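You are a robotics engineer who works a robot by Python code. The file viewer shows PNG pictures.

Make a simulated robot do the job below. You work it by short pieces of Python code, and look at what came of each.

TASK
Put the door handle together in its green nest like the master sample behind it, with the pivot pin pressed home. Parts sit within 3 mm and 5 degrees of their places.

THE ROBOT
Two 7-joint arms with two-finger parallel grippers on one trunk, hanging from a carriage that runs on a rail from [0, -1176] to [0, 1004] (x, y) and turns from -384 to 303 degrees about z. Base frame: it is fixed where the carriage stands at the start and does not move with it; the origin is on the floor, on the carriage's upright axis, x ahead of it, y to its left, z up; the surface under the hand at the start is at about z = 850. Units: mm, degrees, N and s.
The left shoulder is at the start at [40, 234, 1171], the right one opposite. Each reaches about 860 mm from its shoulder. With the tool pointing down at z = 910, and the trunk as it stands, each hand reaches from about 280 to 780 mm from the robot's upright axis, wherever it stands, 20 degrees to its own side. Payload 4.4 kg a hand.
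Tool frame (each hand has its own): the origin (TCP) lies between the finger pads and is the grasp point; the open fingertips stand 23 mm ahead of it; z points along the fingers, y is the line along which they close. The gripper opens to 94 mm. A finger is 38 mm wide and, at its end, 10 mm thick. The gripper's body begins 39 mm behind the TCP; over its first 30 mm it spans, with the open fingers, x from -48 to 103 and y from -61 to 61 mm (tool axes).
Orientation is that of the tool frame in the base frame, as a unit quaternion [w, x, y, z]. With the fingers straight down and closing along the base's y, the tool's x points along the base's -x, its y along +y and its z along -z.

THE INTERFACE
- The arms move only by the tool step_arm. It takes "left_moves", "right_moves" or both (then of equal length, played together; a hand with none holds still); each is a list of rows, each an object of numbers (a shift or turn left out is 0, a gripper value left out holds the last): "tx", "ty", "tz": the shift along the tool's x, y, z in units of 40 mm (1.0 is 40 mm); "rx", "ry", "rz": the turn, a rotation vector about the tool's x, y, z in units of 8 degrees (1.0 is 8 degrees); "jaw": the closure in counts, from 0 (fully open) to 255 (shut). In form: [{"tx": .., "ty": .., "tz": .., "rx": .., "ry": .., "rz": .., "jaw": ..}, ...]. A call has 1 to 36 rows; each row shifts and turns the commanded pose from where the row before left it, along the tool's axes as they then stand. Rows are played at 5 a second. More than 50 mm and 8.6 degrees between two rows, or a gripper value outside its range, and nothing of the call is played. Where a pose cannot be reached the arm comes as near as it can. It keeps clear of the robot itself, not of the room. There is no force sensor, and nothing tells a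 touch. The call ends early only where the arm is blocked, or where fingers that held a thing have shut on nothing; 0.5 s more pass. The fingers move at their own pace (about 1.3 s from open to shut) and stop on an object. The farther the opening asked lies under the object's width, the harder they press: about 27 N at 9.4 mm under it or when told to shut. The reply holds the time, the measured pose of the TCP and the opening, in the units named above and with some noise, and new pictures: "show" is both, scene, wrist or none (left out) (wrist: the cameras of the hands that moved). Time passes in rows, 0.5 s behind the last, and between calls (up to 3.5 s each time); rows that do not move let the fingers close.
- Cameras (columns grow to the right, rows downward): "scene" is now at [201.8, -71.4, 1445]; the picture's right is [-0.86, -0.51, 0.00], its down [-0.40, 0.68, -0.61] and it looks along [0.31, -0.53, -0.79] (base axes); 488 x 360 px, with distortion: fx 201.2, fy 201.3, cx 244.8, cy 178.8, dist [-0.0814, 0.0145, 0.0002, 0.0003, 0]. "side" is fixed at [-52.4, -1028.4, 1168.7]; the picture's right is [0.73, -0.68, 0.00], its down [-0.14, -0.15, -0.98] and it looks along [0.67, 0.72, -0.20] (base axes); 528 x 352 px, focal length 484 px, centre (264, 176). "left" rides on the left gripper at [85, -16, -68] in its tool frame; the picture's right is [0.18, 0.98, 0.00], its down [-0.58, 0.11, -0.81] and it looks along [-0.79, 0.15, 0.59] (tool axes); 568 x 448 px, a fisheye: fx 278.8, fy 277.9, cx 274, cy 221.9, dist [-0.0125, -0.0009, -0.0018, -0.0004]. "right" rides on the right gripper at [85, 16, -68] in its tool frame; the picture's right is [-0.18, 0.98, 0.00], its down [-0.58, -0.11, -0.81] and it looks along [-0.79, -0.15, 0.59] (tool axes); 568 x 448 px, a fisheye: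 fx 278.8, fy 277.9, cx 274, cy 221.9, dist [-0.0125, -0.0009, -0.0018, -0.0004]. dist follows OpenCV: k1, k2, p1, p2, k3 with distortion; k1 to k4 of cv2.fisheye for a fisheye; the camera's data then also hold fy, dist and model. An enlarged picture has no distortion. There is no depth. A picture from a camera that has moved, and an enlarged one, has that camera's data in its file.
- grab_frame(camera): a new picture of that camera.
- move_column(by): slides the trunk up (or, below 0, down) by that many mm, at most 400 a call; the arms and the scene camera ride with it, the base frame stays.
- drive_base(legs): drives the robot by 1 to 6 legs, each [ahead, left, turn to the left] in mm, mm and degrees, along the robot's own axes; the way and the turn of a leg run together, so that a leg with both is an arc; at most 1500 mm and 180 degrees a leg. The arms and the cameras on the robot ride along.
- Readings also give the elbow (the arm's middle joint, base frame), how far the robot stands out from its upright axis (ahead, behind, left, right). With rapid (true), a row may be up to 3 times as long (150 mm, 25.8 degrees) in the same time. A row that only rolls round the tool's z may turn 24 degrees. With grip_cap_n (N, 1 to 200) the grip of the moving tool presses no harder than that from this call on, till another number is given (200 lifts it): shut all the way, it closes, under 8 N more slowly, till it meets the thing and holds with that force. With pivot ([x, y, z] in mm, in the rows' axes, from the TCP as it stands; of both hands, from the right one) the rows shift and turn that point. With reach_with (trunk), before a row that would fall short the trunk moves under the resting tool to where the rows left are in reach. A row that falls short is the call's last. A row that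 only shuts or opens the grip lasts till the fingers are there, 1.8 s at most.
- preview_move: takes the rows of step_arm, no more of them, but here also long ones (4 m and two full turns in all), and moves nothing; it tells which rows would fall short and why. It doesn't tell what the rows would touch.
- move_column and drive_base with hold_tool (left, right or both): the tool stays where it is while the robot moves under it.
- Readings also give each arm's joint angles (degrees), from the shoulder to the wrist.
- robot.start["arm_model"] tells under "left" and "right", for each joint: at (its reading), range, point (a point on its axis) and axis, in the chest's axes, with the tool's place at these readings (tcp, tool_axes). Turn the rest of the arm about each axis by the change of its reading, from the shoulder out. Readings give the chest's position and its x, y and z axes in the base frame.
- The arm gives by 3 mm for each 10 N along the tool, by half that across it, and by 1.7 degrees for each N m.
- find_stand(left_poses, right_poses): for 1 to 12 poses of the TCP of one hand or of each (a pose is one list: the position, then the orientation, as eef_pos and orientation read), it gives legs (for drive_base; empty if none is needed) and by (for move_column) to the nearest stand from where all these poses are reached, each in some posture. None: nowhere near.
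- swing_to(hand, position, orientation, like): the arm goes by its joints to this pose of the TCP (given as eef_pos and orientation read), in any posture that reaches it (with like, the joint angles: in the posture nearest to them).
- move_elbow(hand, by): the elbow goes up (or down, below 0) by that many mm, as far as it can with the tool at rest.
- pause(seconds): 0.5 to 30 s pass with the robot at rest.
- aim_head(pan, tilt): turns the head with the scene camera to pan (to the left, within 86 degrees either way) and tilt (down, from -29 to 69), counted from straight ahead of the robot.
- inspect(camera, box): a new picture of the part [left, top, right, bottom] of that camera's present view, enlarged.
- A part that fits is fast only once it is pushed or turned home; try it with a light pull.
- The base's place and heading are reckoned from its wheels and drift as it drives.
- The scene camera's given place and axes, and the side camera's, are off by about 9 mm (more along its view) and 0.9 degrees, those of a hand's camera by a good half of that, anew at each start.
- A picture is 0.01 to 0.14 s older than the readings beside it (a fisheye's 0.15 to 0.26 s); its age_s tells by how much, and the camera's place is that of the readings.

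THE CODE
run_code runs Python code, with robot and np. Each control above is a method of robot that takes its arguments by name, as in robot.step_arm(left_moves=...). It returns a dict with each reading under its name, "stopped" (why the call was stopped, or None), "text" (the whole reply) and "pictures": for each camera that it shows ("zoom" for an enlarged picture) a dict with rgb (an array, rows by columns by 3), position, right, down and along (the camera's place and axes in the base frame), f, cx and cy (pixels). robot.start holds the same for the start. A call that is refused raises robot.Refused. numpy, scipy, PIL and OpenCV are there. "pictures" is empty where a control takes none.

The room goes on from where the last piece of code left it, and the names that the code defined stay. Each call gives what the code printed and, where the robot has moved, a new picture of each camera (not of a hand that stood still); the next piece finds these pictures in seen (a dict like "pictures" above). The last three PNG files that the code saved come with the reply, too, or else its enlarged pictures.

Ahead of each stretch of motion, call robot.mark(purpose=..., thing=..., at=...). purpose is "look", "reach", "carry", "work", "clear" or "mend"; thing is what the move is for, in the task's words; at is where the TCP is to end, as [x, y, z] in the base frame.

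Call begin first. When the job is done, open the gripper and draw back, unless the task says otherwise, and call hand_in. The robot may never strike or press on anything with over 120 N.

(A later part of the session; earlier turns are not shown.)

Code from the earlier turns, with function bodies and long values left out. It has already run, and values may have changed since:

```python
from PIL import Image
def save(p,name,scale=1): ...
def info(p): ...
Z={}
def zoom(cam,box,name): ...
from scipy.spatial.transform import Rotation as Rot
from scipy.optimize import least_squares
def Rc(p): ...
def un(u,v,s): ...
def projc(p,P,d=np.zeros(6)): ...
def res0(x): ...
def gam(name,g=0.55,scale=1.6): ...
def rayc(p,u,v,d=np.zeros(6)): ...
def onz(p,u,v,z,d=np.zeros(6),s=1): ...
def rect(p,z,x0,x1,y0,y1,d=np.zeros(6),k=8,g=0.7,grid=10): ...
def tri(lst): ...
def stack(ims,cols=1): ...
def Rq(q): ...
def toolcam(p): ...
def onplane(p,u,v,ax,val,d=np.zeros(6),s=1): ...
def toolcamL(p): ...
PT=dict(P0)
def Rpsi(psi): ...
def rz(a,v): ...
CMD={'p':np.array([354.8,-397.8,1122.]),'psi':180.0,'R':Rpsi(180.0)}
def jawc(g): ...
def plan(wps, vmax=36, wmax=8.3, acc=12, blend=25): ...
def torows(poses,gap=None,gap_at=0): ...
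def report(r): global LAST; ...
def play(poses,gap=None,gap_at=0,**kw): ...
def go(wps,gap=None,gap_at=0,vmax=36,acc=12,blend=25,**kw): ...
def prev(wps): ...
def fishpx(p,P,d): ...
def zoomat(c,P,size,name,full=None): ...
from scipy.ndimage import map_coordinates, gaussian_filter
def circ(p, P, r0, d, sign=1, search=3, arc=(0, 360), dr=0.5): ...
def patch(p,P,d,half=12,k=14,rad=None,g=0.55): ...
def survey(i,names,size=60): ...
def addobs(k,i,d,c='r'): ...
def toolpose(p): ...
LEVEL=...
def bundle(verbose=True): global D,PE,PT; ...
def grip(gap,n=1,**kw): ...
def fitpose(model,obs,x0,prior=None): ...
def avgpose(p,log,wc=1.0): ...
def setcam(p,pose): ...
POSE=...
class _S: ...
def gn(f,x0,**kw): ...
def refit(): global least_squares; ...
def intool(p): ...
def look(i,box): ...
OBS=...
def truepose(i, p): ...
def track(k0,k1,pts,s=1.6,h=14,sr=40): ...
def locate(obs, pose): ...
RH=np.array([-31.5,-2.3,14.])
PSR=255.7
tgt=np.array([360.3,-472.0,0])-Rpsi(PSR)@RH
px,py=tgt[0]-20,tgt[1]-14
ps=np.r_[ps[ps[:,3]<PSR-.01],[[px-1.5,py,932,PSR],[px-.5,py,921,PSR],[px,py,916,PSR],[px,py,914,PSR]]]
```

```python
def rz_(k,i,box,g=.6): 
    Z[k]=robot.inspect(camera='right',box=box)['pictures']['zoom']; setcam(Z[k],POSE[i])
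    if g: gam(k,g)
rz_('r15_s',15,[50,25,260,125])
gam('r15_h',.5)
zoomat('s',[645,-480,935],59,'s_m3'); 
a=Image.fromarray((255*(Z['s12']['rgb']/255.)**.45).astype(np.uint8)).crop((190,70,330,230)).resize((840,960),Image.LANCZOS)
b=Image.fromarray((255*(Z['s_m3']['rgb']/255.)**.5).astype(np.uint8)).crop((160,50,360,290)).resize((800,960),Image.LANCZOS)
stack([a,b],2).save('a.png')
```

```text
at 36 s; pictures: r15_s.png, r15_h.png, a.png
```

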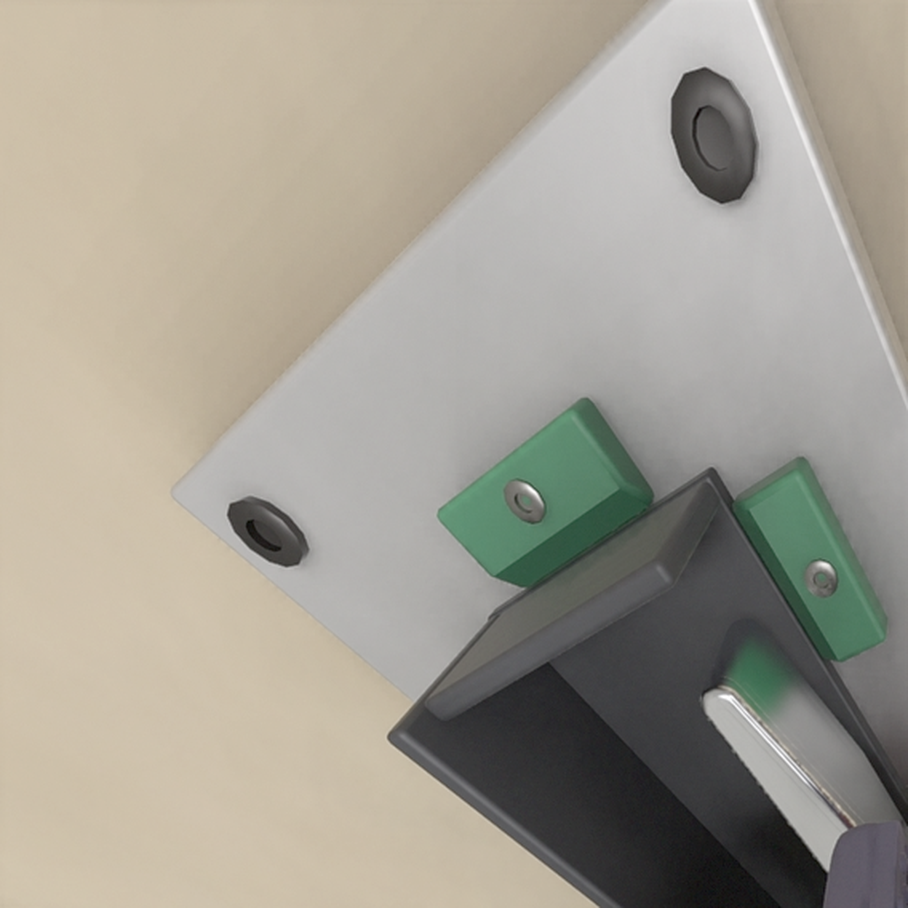

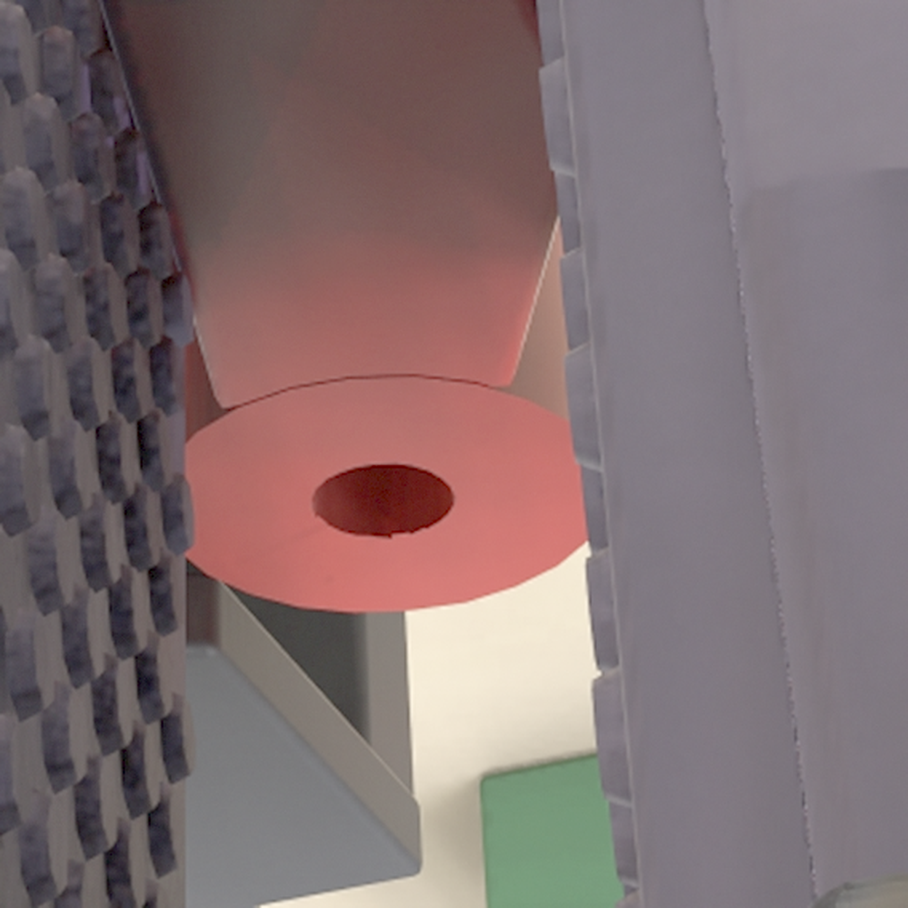

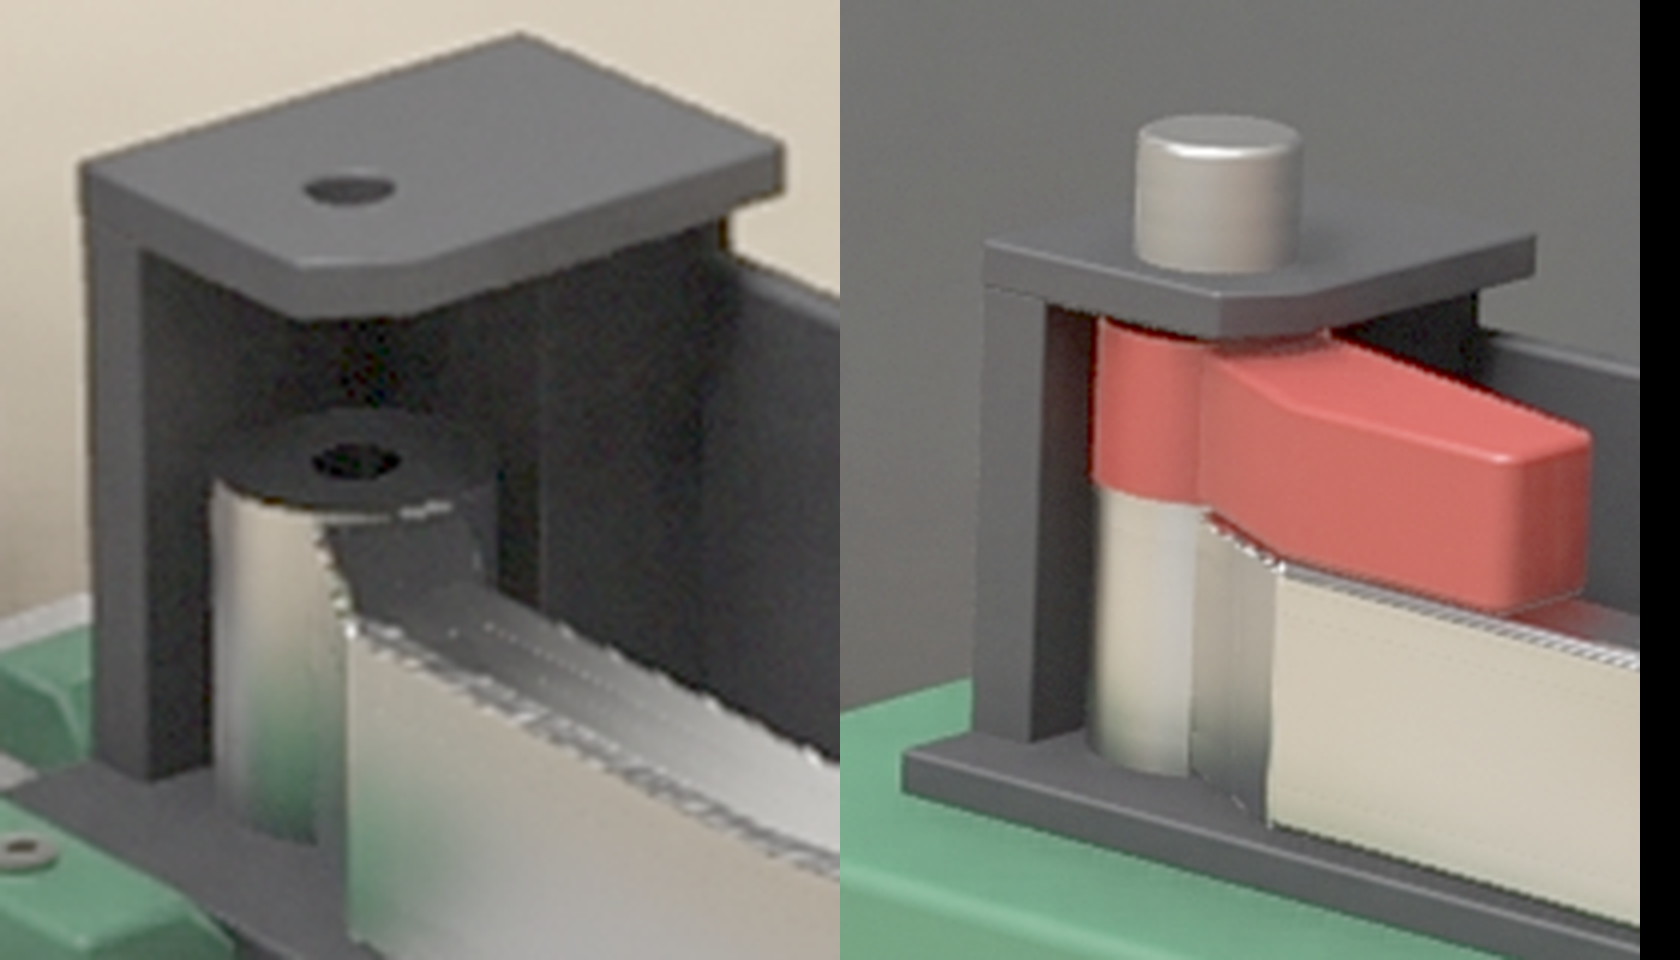

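```python
OBS+=[('r15_s',1.6,{'bA':(713,138),'bD':(263,534),'e0':(524,501),'f0':(821,579)},'r',15),
('r15_h',1.6,{'n ef-':(218,650),'n ef+':(422,868)},'r',15),
('r12_b',1.6,{'f0':(154,368),'f1':(651,317),'bB':(866,206)},'r',12),('r12',1.6,{'rd2':(393,612)},'r',12),
('r13_b',1.6,{'f0':(207,488),'f1':(605,417),'bB':(782,298),'bA':(21,459)},'r',13),('r13',1.6,{'rd2':(369.5,526)},'r',13),
('s12',2.2,{'rd2':(367,299)},'s',0)]
PT['rd2']=np.array([376.3,-394.3,862.2]); LEVEL.append(['red','rd2'])
refit(); print()
def localcam(k,s,o,c):
    f=lambda x: np.r_[np.concatenate([(projc(Z[k],PT[n],D[c]+x)-un(*uv,s))/.5 for n,uv in o.items()]),x/[2,2,2,.2,.2,.2]]
    s_=least_squares(f,np.zeros(6)); print('localcam',s_.x,s_.fun[:-6]); return D[c]+s_.x
dc=localcam('c15',2.5,{'bB':(684,845),'bC':(219,630),'e1':(487,655),'f1':(730,623),'nh':(595,415)},'c')
P,e=tri([(Z['c15'],(742,425),2.5,dc),(Z['r15_h'],(383.5,500),1.6,D['r']+PE[15])]); print('red hole',P,e)
p15,R15=truepose(15,Z['r15_h']); print('tcp',p15,'red in tool',R15.T@(P-p15),'tilt',np.degrees(Rot.from_matrix(R15@Rpsi(PSR).T).as_rotvec()))
p13,R13=truepose(13,Z['r13']); print('tcp13',p13,R13.T@(PT['rd2']-p13),np.degrees(Rot.from_matrix(R13@Rpsi(175).T).as_rotvec()))
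```

```text
sd [0.19 0.17 0.14 0.08 0.08 0.07]
cost 77.4 n 442 {'r': array([-4.94, -7.96, 15.92,  0.02,  0.05, -0.12]), 'c': array([ 6.95, -7.02, -3.55, -0.28, -0.44,  0.45]), 's': array([-1.55,  2.28,  0.59, -0.16,  0.04, -0.39])}
cam in tool [ 77.92   9.64 -52.16]
{0: array([-0.2 , -0.24,  0.02,  0.07,  0.07, -0.05]), 1: array([ 0.47,  0.2 , -0.37,  0.02, -0.06,  0.14]), 3: array([ 0.39, -0.06,  0.42,  0.01,  0.02,  0.02]), 4: array([-0.54, -0.34, -0.15, -0.01, -0.04, -0.06]), 5: array([ 0.28,  0.63, -0.53, -0.11,  0.09,  0.1 ]), 6: array([-0.56, -0.2 ,  0.04,  0.05, -0.04, -0.  ]), 8: array([ 0.48, -0.33, -0.2 ,  0.05,  0.05, -0.  ]), 9: array([ 0.1 ,  0.2 , -0.68,  0.  ,  0.08,  0.03]), 12: array([ 0.2 , -0.44,  0.01,  0.08, -0.1 ,  0.05]), 13: array([-0.63, -0.31, -0.61,  0.07, -0.11, -0.04]), 15: array([-0.47,  0.74, -0.04, -0.07, -0.05, -0.24])}
[(('fing', (1, 1, 1)), -2.1)]
bA [ 324.32 -596.05  860.53]; bB [ 324.08 -435.09  860.6 ]; bC [ 405.61 -435.06  860.58]; bD [ 406.2  -596.05  860.42]; base front +y bot [ 477.86 -489.98  849.45]; base front +y top [ 478.29 -489.46  852.13]; base front -y bot [ 470.   -608.29  849.45]; base front -y top [ 470.25 -608.07  852.41]; block corner [ 503.39 -514.05  853.22]; e0 [ 365.11 -583.43  866.42]; e1 [ 364.82 -447.83  866.37]; ear back +y [ 520.72 -492.77  893.02]; ear back -y [ 518.95 -519.95  893.03]; ear ch [ 489.98 -518.03  892.31]; ear front +y [ 485.86 -490.07  893.02]; ear front -y [ 484.11 -513.33  893.02]; endwall front top [ 470.59 -606.76  878.27]; f0 [ 334.98 -559.4   866.39]; f1 [ 334.89 -471.81  866.54]; hh [ 494.16 -506.38  893.14]; hl [ 494.14 -506.41  852.85]; k0 [ 394.94 -559.55  866.43]; lev [ 462.58 -418.07  870.9 ]; m0 [ 615.76 -436.02  849.46]; m1 [ 615.05 -435.88  908.35]; m2 [ 615.18 -593.89  908.39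]; m3 [ 692.41 -435.74  908.38]; mp [ 649.92 -471.38  962.2 ]; n bf+ [ 342.63 -456.83  860.8 ]; n ch [ 356.59 -484.19  902.38]; n eb+ [ 385.87 -456.55  902.65]; n eb- [ 386.06 -483.91  902.57]; n ef+ [ 350.63 -456.45  902.65]; n ef- [ 350.63 -479.97  902.85]; nh [ 360.38 -472.08  902.89]; pA [ 316.11 -604.57  857.86]; pB [ 315.98 -426.46  857.86]; pC [ 414.53 -426.78  857.85]; pD [ 414.69 -604.5   857.84]; pin [ 364.93 -346.32  904.39]; rd2 [ 376.33 -394.56  862.  ]; red [ 373.83 -392.84  861.95]; wall front in [ 485.62 -496.1   853.29]; wall front out [ 486.   -490.5   852.93]; 
localcam [ 0.64  0.35  2.59  0.03 -0.04  0.25] [-0.46 -0.21  0.46 -0.29  0.06  0.27 -1.64 -0.29  1.58  0.51]
red hole [ 341.45 -483.53  899.97] [0.24, 0.24]
tcp [ 330.99 -515.08  915.09] red in tool [-33.17  -2.26  15.12] tilt [-0.07 -0.2  -0.05]
tcp13 [ 343.7  -391.88  876.19] [-32.74   0.16  14.2 ] [-0.1   0.    0.08]
at 36 s; pictures: none, as the robot has not moved
```

```python
def outline_fit(q,C,r0,arcs,dr=1.0):
    a=q['rgb'].astype(float); g=gaussian_filter((a[...,0]-a[...,1])/(a.sum(2)+20),.7); pts=[]
    for lo,hi in arcs:
        for t in np.radians(np.arange(lo,hi,2)):
            rr=np.arange(r0-dr,r0+dr,.02); Q=C+np.outer(rr,[np.cos(t),np.sin(t),0]); uv=projc(q,Q,D['r']); v=map_coordinates(gaussian_filter(a[...,1],.7),[uv[:,1],uv[:,0]],order=3); pts.append(Q[np.abs(np.gradient(v)).argmax()])
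    return np.array(pts)
for k,z,c in(('r13_h',14.2,[-32.7,-.16]),('r14_h',14.2,[-31.6,2.2]),('r15_h',14.2,[-31.6,2.2])):
    q=intool(Z[k]); C,r_,sc=circ(q,np.array([*c,-z]),2.7,D['r'],1,search=1.5); pts=outline_fit(q,C,8.85,[(185,230)]); print(k,C,r_,np.linalg.norm(pts-C,axis=1).mean().round(3))
for hole in([341.45,-483.53],[341.1,-485.0]):
    o,rr=rayc(Z['s15'],*un(578,464,2.2),D['s']); t=(np.array(hole)+[-14.7,-41.1]-o[:2])@rr[:2]/(rr[:2]@rr[:2]); print('tip bottom',o+t*rr,np.array(hole)+[-14.7,-41.1])
o,rr=rayc(Z['s6_h'],*un(106,417,2.5),D['s']); print('on table',onz(Z['s6_h'],106,417,849.45,D['s'],2.5))
o,rr=rayc(Z['s15'],*un(655,446,2.2),D['s']); Q=p15+R15@[18.7,-7.25,23]; t=(Q[:2]-o[:2])@rr[:2]/(rr[:2]@rr[:2]); print('finger tip',o+t*rr,Q)
print(track('r13','r14',{'blk':(668,195)},h=10,sr=20))
```

```text
r13_h [-32.8  -0.1 -14.2] 2.74 8.907
r14_h [-31.91   2.43 -14.2 ] 2.74 8.85
r15_h [-31.87   2.35 -14.2 ] 2.74 8.903
tip bottom [ 326.85 -524.71  886.55] [ 326.75 -524.63]
tip bottom [ 326.02 -525.81  887.16] [ 326.4 -526.1]
on table [ 333.81 -380.64  849.45]
finger tip [ 333.89 -535.36  890.99] [ 333.46 -535.02  892.12]
blk [674.02 239.05] 0.34; 
{'blk': (674.0165253162384, 239.04833526611327)}
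at 36 s; pictures: none, as the robot has not moved
```

```python
robot.mark(purpose='carry',thing='red lock lever',at=[349.3,-504.3,911.4])
x,y=CMD['p'][:2]
r=play([[x,y,912.6,PSR],[x+.5,y+.2,912.6,PSR],[x+2.6,y+1.2,912.6,PSR]])
def trio(i):
    look(i,[260,205,335,280]); gam('r%d'%i,.5)
    rz_('r%d_s'%i,i,[50,25,260,125],0)
    zoomat('s',[355,-490,880],88,'s%d'%i); gam('s%d'%i,.6,2.2)
    zoomat('c',[360,-485,880],40,'c%d'%i); gam('c%d'%i,.6,2.5)
trio(16)
print(Z['s15']['cx'],Z['s16']['cx'],Z['s15']['cy'],Z['s16']['cy'])
sp={'b1':(373,76),'b2':(486,58),'tip':(578,464),'fin':(655,446),'wall':(1066,413),'bB':(250,450)}
_=track('s15','s16',sp,2.2,h=10,sr=15)
cp={'bB':(684,845),'bC':(219,630),'e1':(487,655),'f1':(730,623),'nh':(595,415),'red':(742,425),'b1':(938,224),'b2':(1039,292)}
_=track('c15','c16',cp,2.5,h=9,sr=15)
```

```text
t 36.7 stopped None pos [ 332.9 -514.4  913.3] err [0.01 0.36 0.7 ] rot err [ 0.    0.   -0.24] gap 14.5 j [28.4, 97.7, -50.0, 118.2, 85.8, -68.1, -51.4] elbow [44.9, -610.5, 1197.5] chest [0.6, -0.6, 1165.6]
pose [ 332.73 -514.73  913.04]
452.0 452.0 -212.0 -212.0
b1 [381.9   85.19] 0.75; b2 [495.28  67.09] 0.77; tip [584.78 472.34] 0.97; fin [662.51 452.1 ] 0.95; wall [1065.99  413.  ] 1.0; bB [250.01 449.97] 1.0; 
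bB [683.89 845.01] 1.0; bC [218.93 629.98] 1.0; e1 [486.95 655.05] 0.99; f1 [730.01 623.15] 0.99; nh [594.81 415.16] 0.99; red [734.45 425.94] 0.97; b1 [928.67 225.6 ] 0.79; b2 [1029.74  294.14] 0.65;
at 37 s; pictures: scene, side, r16.png, s16.png, c16.png
```

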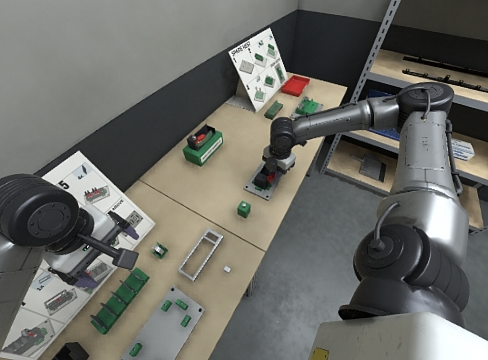

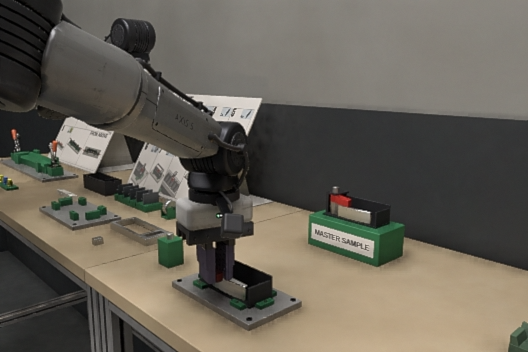

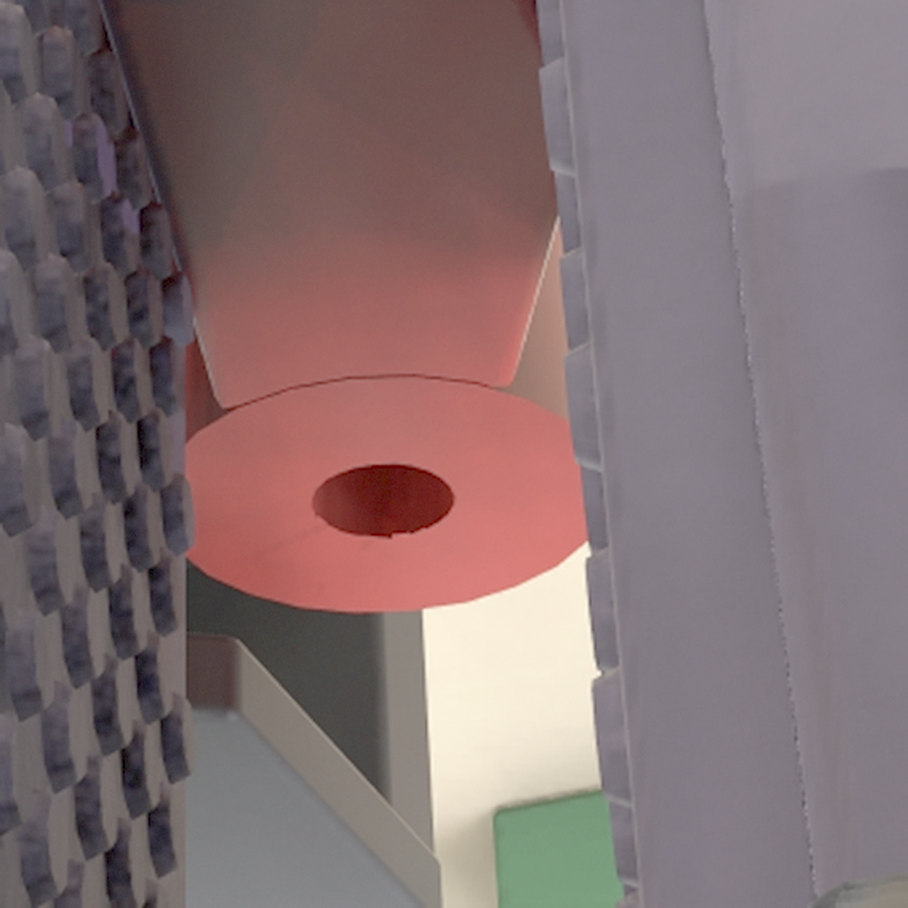

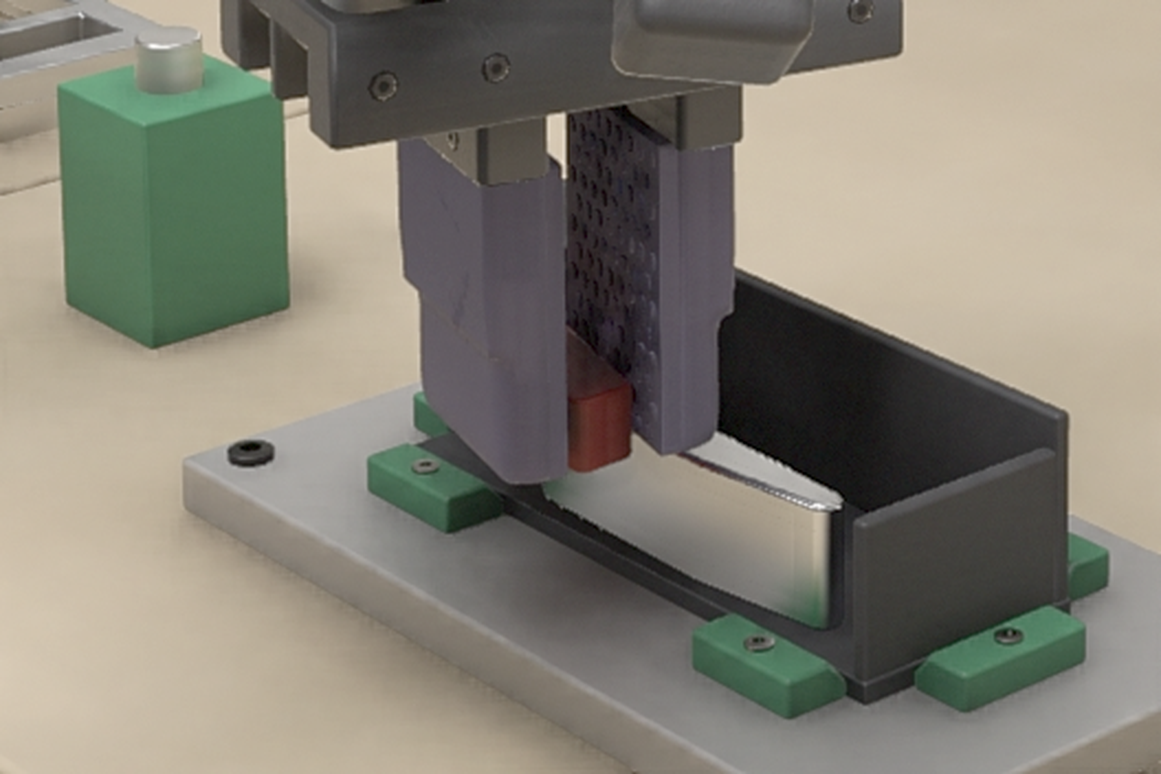

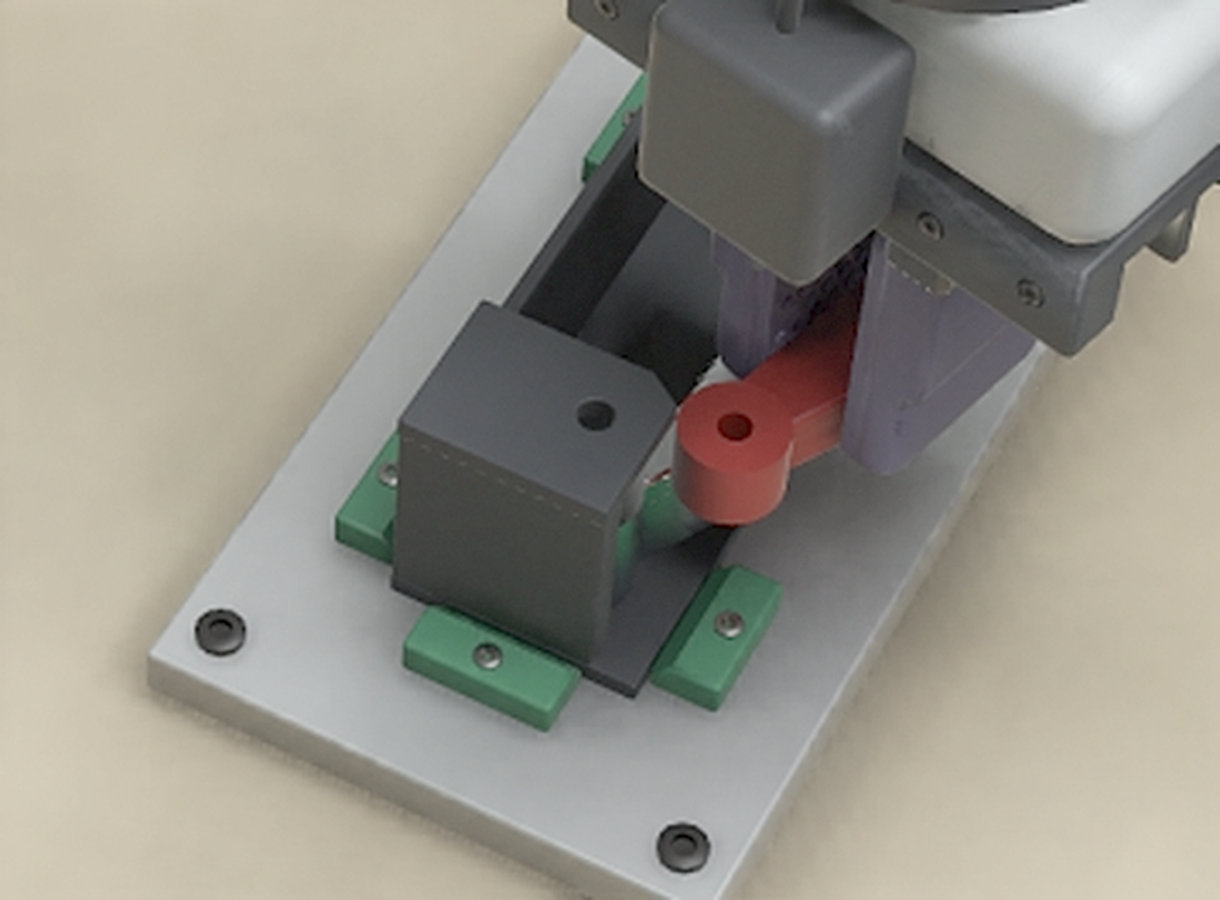

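```python
def jac(k,P,d,s): return np.stack([(projc(Z[k],P+e,d)-projc(Z[k],P,d))*s for e in np.eye(3)],1)
A=np.r_[jac('s15',np.array([326.8,-524.7,886.6]),D['s'],2.2),jac('c15',P,dc,2.5)]
dl=np.linalg.lstsq(A,[7.2,8.0,-7.45,.85],rcond=None); print(dl[0],dl[1])
o=track('r15_s','r16_s',{'bA':(713,138),'bD':(263,534),'e0':(524,501),'f0':(821,579)},h=26,sr=60)
p16,R16=locate([('r16_s',1.6,o),('r16',1.6,{'n ef-':(237,711)})],POSE[16]); print(p16,p16-p15,np.degrees(Rot.from_matrix(R16@Rpsi(PSR).T).as_rotvec()))
q=dict(Z['r16']); setcam(q,(p16,R16))
print(tri([(Z['c16'],(734.5,425.9),2.5,dc),(q,(383.5,500),1.6,D['r'])]), p16+R16@[-31.87,-2.35,14.2])
for n,uv in dict(top=(237,711),bot=(238,639)).items():
    o_,rr=rayc(q,*un(*uv,1.6),D['r']); t=(-480-o_[1])/rr[1]; print(n,o_+t*rr)
# ear and chrome hub in the side view
for n,uv,xy in(('ear top corner',(300,264),(350.9,-479.6)),('ear bottom corner',(300,319),(350.9,-479.6)),('ear hole',(349,189),(360.6,-471.9)),('hub hole',(356,461),(360.7,-471.9)),('wall foot',(148,781),(351.1,-462.3)),('wall top',(140,248),(351.1,-462.3))):
    o_,rr=rayc(Z['s12'],190+(uv[0]+.5)/6-.5,70+(uv[1]+.5)/6-.5,D['s']); t=(np.array(xy)-o_[:2])@rr[:2]/(rr[:2]@rr[:2]); print(n,o_+t*rr)
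for n,uv in dict(top=(467,282),bot=(469,389)).items():
    o_,rr=rayc(Z['s6_h'],*un(*uv,2.5),D['s']); xy=PT['red'][:2]-9*rr[:2]/np.linalg.norm(rr[:2]); t=(xy-o_[:2])@rr[:2]/(rr[:2]@rr[:2]); print('red hub',n,o_+t*rr)
```

```text
[ 1.23 -0.36 -1.54] [0.86]
bA [714.73 142.98] 0.98; bD [258.41 544.57] 0.99; e0 [523.42 512.41] 0.96; f0 [824.84 589.77] 0.98; 
loc [-0.98 -0.87 -0.55 -0.06 -0.08 -0.01] res 1.3
[ 331.75 -515.6   912.49] [ 0.75 -0.52 -2.6 ] [-0.12 -0.05 -0.11]
(array([ 342.63, -484.33,  897.62]), [0.29, 0.29]) [ 341.97 -485.35  898.24]
top [ 350.67 -480.    902.98]
bot [ 350.59 -480.    899.71]
ear top corner [ 351.   -479.68  902.85]
ear bottom corner [ 350.96 -479.64  899.26]
ear hole [ 360.62 -471.92  903.08]
hub hole [ 360.8  -471.97  884.94]
wall foot [ 351.21 -462.38  863.09]
wall top [ 351.32 -462.46  898.85]
red hub top [ 368.7  -400.24  861.77]
red hub bot [ 368.64 -400.2   849.03]
at 37 s; pictures: none, as the robot has not moved
```

```python
x,y=CMD['p'][:2]
r=play([[x+1,y+.7,913.1,PSR],[x+3,y+2.1,913.05,PSR],[x+5.3,y+3.7,913.0,PSR]])
trio(17)
_=track('s15','s17',sp|{'ltip':(832,500)},2.2,h=10,sr=20)
_=track('c15','c17',cp,2.5,h=9,sr=20)
```

```text
t 37.7 stopped None pos [ 337.5 -510.5  912.2] err [-0.69  0.56 -0.8 ] rot err [ 0.    0.   -0.24] gap 14.5 j [28.7, 96.5, -49.2, 118.1, 85.2, -69.4, -50.7] elbow [51.2, -610.1, 1193.9] chest [0.7, -0.6, 1165.6]
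pose [ 337.79 -511.15  913.15]
b1 [393.06  70.02] 0.8; b2 [505.29  52.09] 0.53; tip [595.5  453.29] 0.95; fin [661.33 448.29] 0.91; wall [1065.99  413.  ] 1.0; bB [250.02 449.97] 1.0; ltip [831.99 500.02] 1.0; 
bB [683.9  844.88] 1.0; bC [218.89 629.82] 1.0; e1 [486.95 654.99] 0.99; f1 [730.05 623.  ] 0.98; nh [594.69 415.04] 0.99; red [681.48 433.12] 0.91; b1 [923.29 256.11] 0.5; b2 [990.54 250.02] 0.36;
at 38 s; pictures: scene, right, side, r17.png, s17.png, c17.png
```

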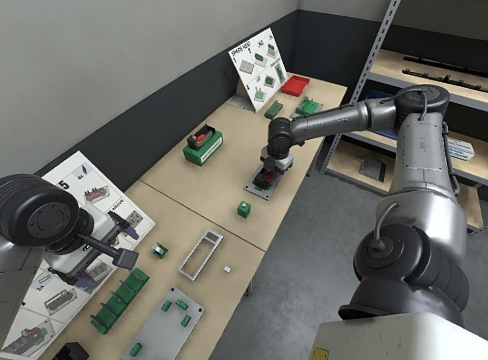

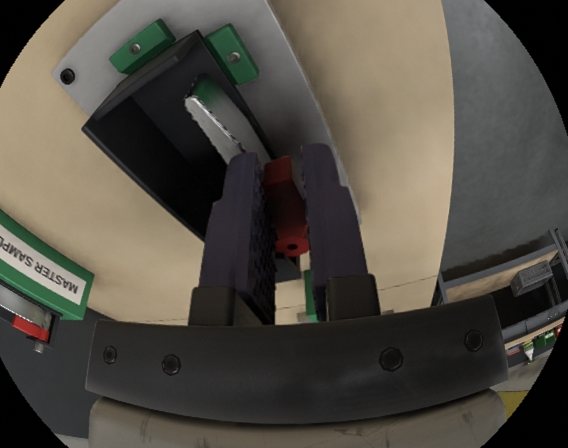

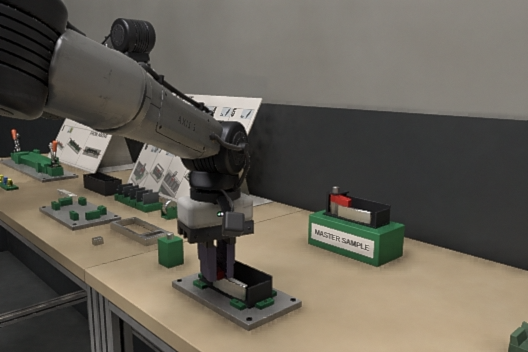

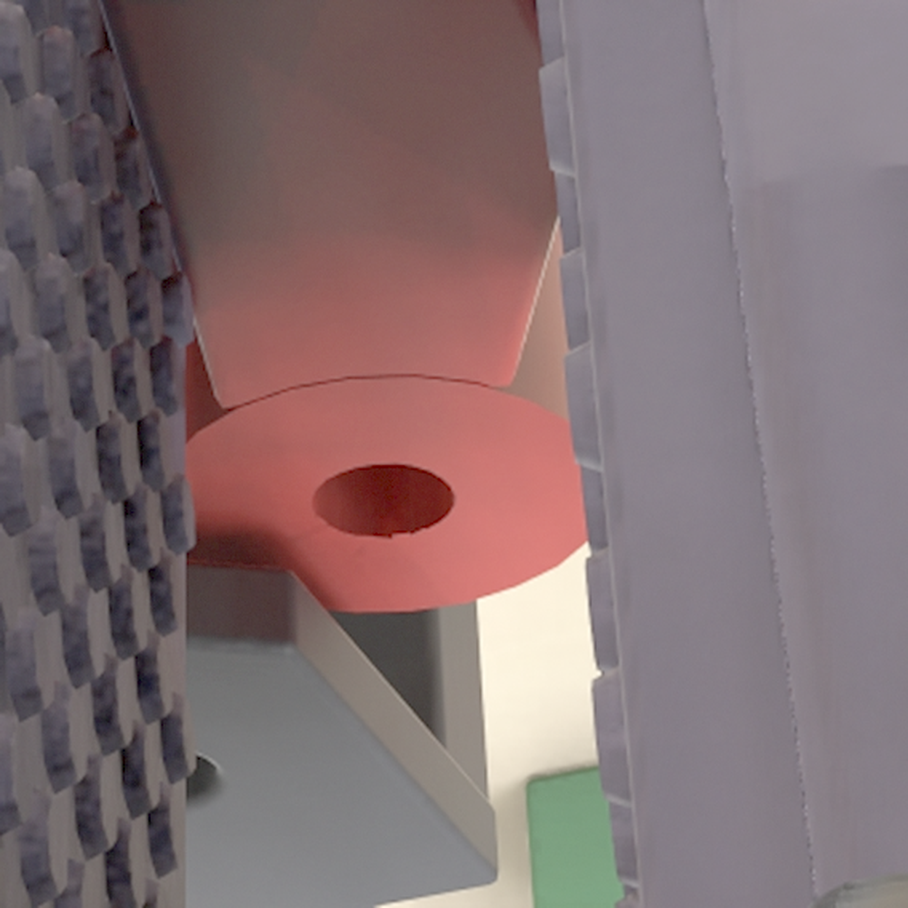

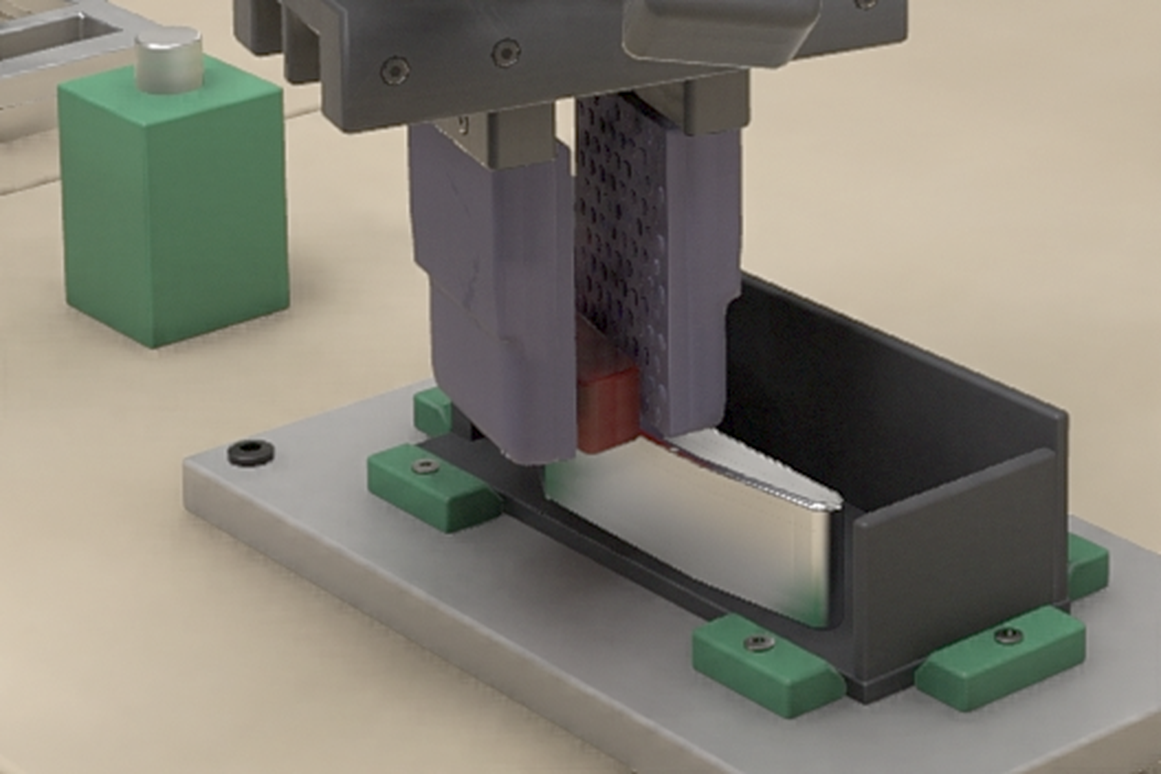

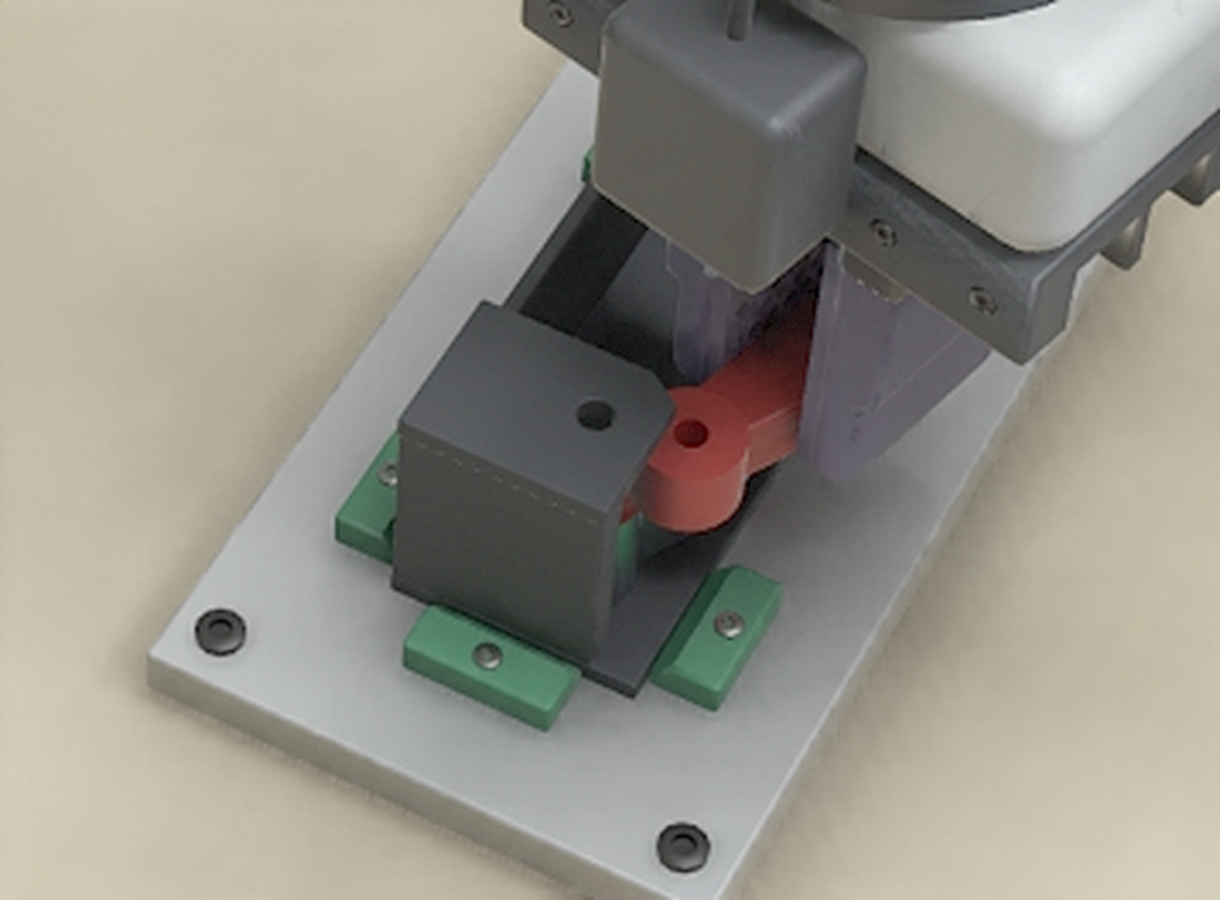

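```python
o17=track('r16_s','r17_s',o,h=26,sr=90)
p17,R17=locate([('r17_s',1.6,{n:v for n,v in o17.items() if n!='bA'}),('r17',1.6,{'n ef-':(295,648),'n ef+':(497,878)})],POSE[17])
q=dict(Z['r17']); setcam(q,(p17,R17))
Pa,e=tri([(Z['c17'],(690.5,433),2.5,dc),(q,(383.5,500),1.6,D['r'])]); Pb=p17+R17@[-31.87,-2.35,14.2]; print(Pa,e,Pb)
Pm=(Pa+Pb)/2; dl=np.array([360.6-1.6,-472.0-1.5])-Pm[:2]; print(dl)
assert 9<dl[0]<13 and 5<dl[1]<9
x,y=CMD['p'][:2]
r=go([[x+dl[0],y+dl[1],912.9,PSR]],vmax=4.5,acc=2.5)
trio(18)
_=track('s15','s18',{'wall':(1066,413),'ltip':(832,500)},2.2,h=10,sr=20)
_=track('c15','c18',{n:cp[n] for n in('bB','e1','nh')},2.5,h=9,sr=20)
```

```text
bA [718.03  45.14] 0.85; bD [237.77 496.35] 0.93; e0 [517.07 456.59] 0.9; f0 [835.17 542.69] 0.91; 
loc [-1.71 -0.27 -0.83 -0.11 -0.    0.15] res 1.7
[ 347.49 -479.77  897.32] [0.77, 0.77] [ 346.24 -481.16  898.05]
[12.13  6.96]
t 39.1 stopped None pos [ 349.4 -504.3  914.2] err [-0.93 -0.21  1.3 ] rot err [ 0.    0.   -0.24] gap 14.5 j [29.4, 93.7, -47.5, 117.0, 84.4, -72.6, -49.9] elbow [57.1, -609.4, 1178.1] chest [0.6, -0.6, 1165.6]
pose [ 349.57 -504.49  913.88]
wall [1065.55  412.77] 0.99; ltip [830.57 498.11] 0.96; 
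bB [683.63 844.71] 0.99; e1 [486.69 654.91] 0.95; nh [589.88 414.28] 0.86;
at 39 s; pictures: scene, right, side, r18.png, s18.png, c18.png
```

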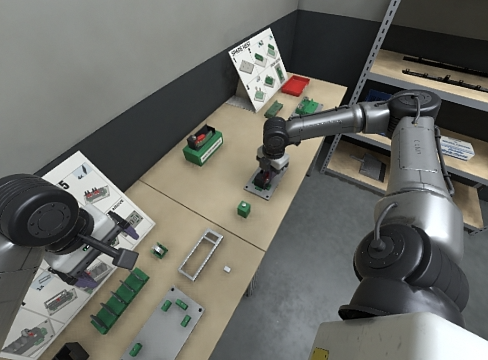

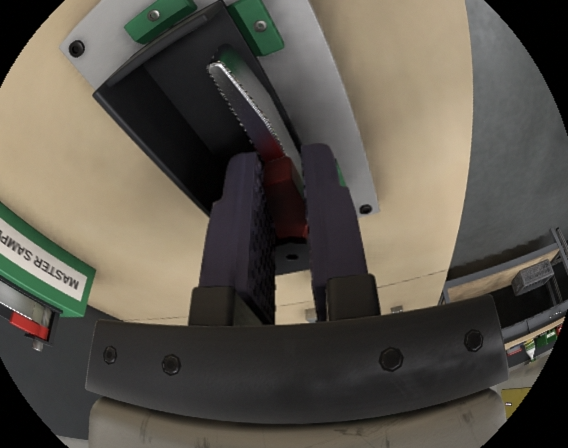

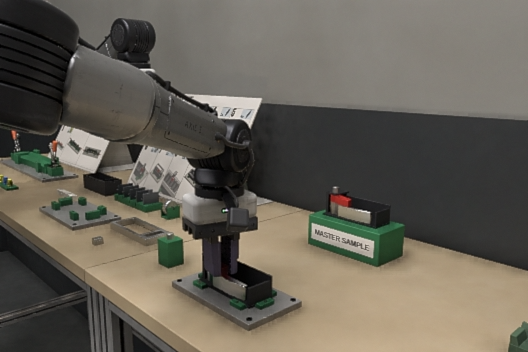

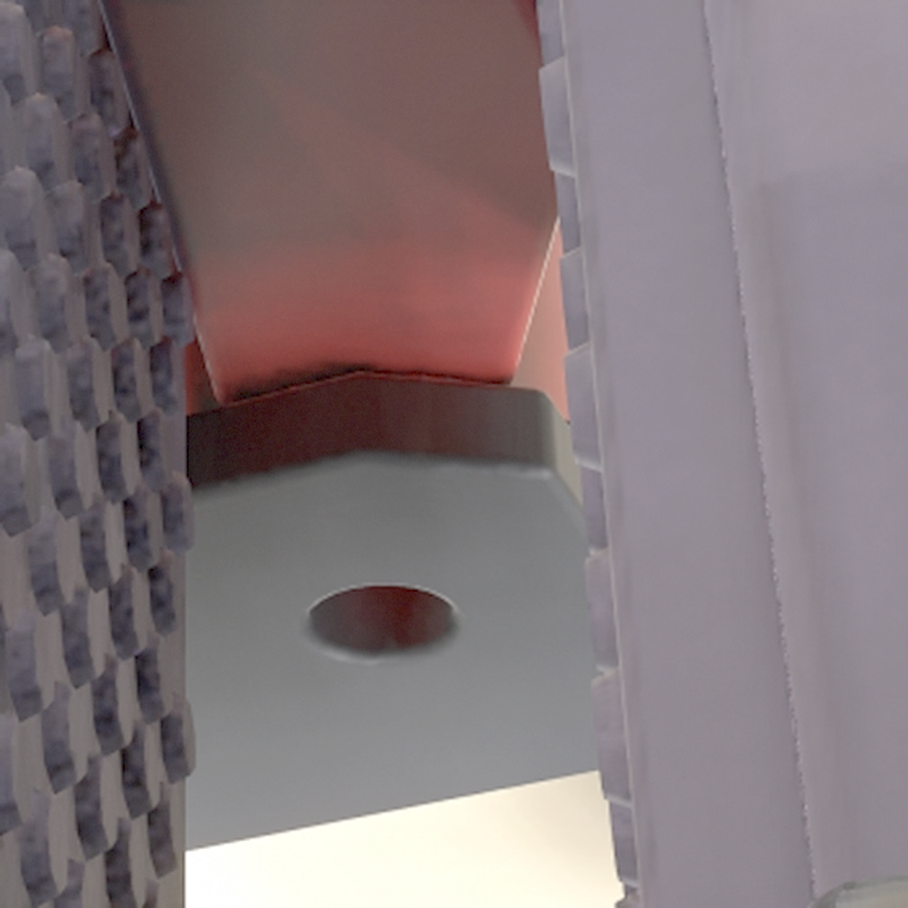

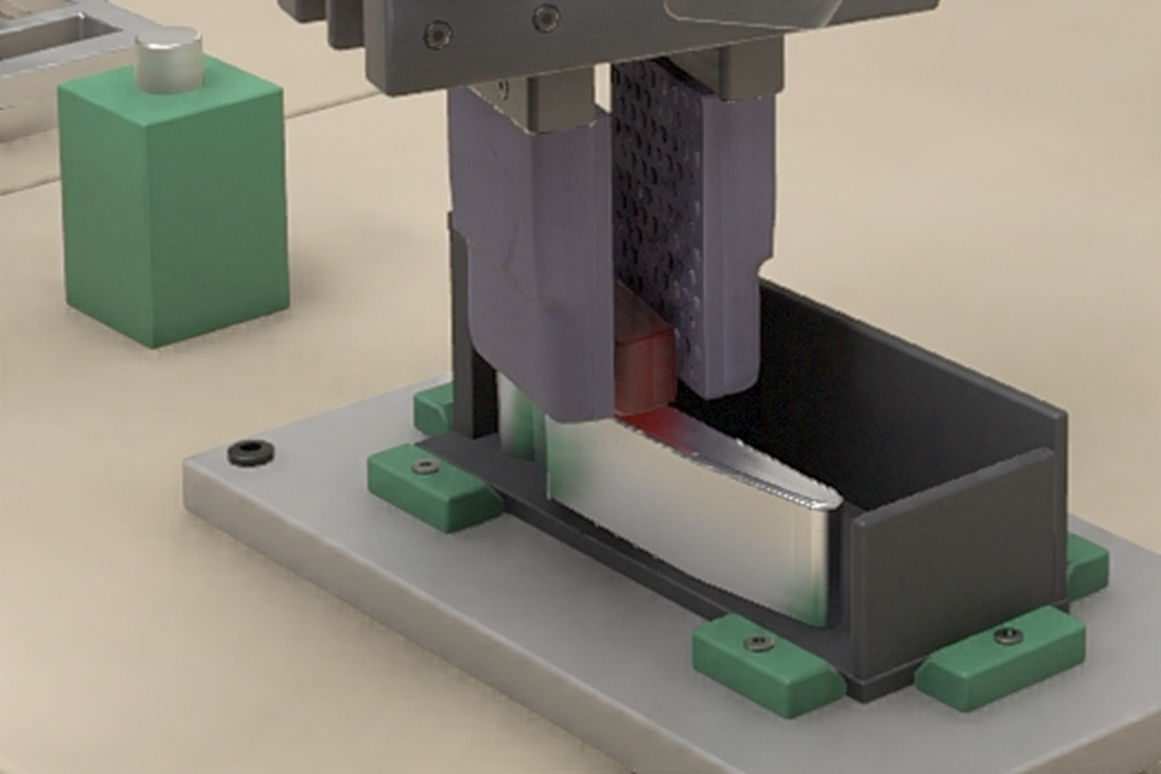

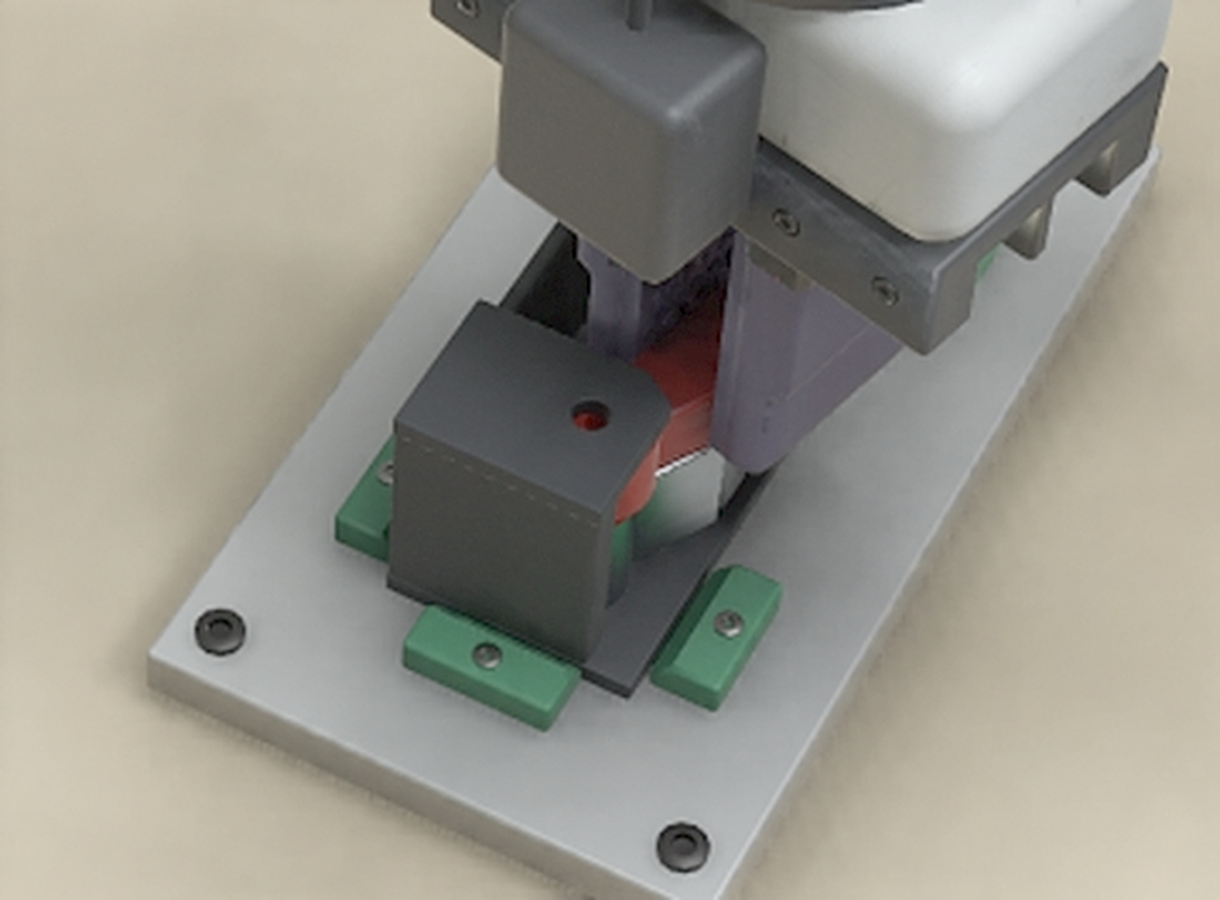

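```python
q=intool(Z['r18']); RH=np.array([-31.87,-2.35,14.2])
print('red',onz(q,383.5,500,-14.2,D['r'],1.6))
for h in(3.3,3.65,4,4.5,5.2): print(h,'ear',onz(q,383,622.5,-14.2+h,D['r'],1.6),'width',np.linalg.norm(onz(q,367,455,-14.2+h,D['r'],1.6)-onz(q,548,472,-14.2+h,D['r'],1.6)))
rz_('r18_t',18,[55,0,295,110]); rz_('r18_u',18,[325,170,400,245])
zoomat('s',[355,-490,880],59,'s18_b'); gam('s18_b',.5,2.6)
_=track('s17','s18',{'tip':(595.5,453.3),'b1':(393,70)},2.2,h=8,sr=30)
```

```text
red [-31.81   2.33 -14.2 ]
3.3 ear [-35.61   2.98 -10.9 ] width 6.802731334333268
3.65 ear [-34.98   2.91 -10.55] width 6.764976165314473
4 ear [-34.35   2.84 -10.2 ] width 6.727220996295682
4.5 ear [-33.45   2.74  -9.7 ] width 6.673285040554539
5.2 ear [-32.19   2.6   -9.  ] width 6.59777470251695
tip [573.86 424.08] 0.96; b1 [436.39  33.58] 0.53;
at 39 s; pictures: r18_t.png, r18_u.png, s18_b.png
```

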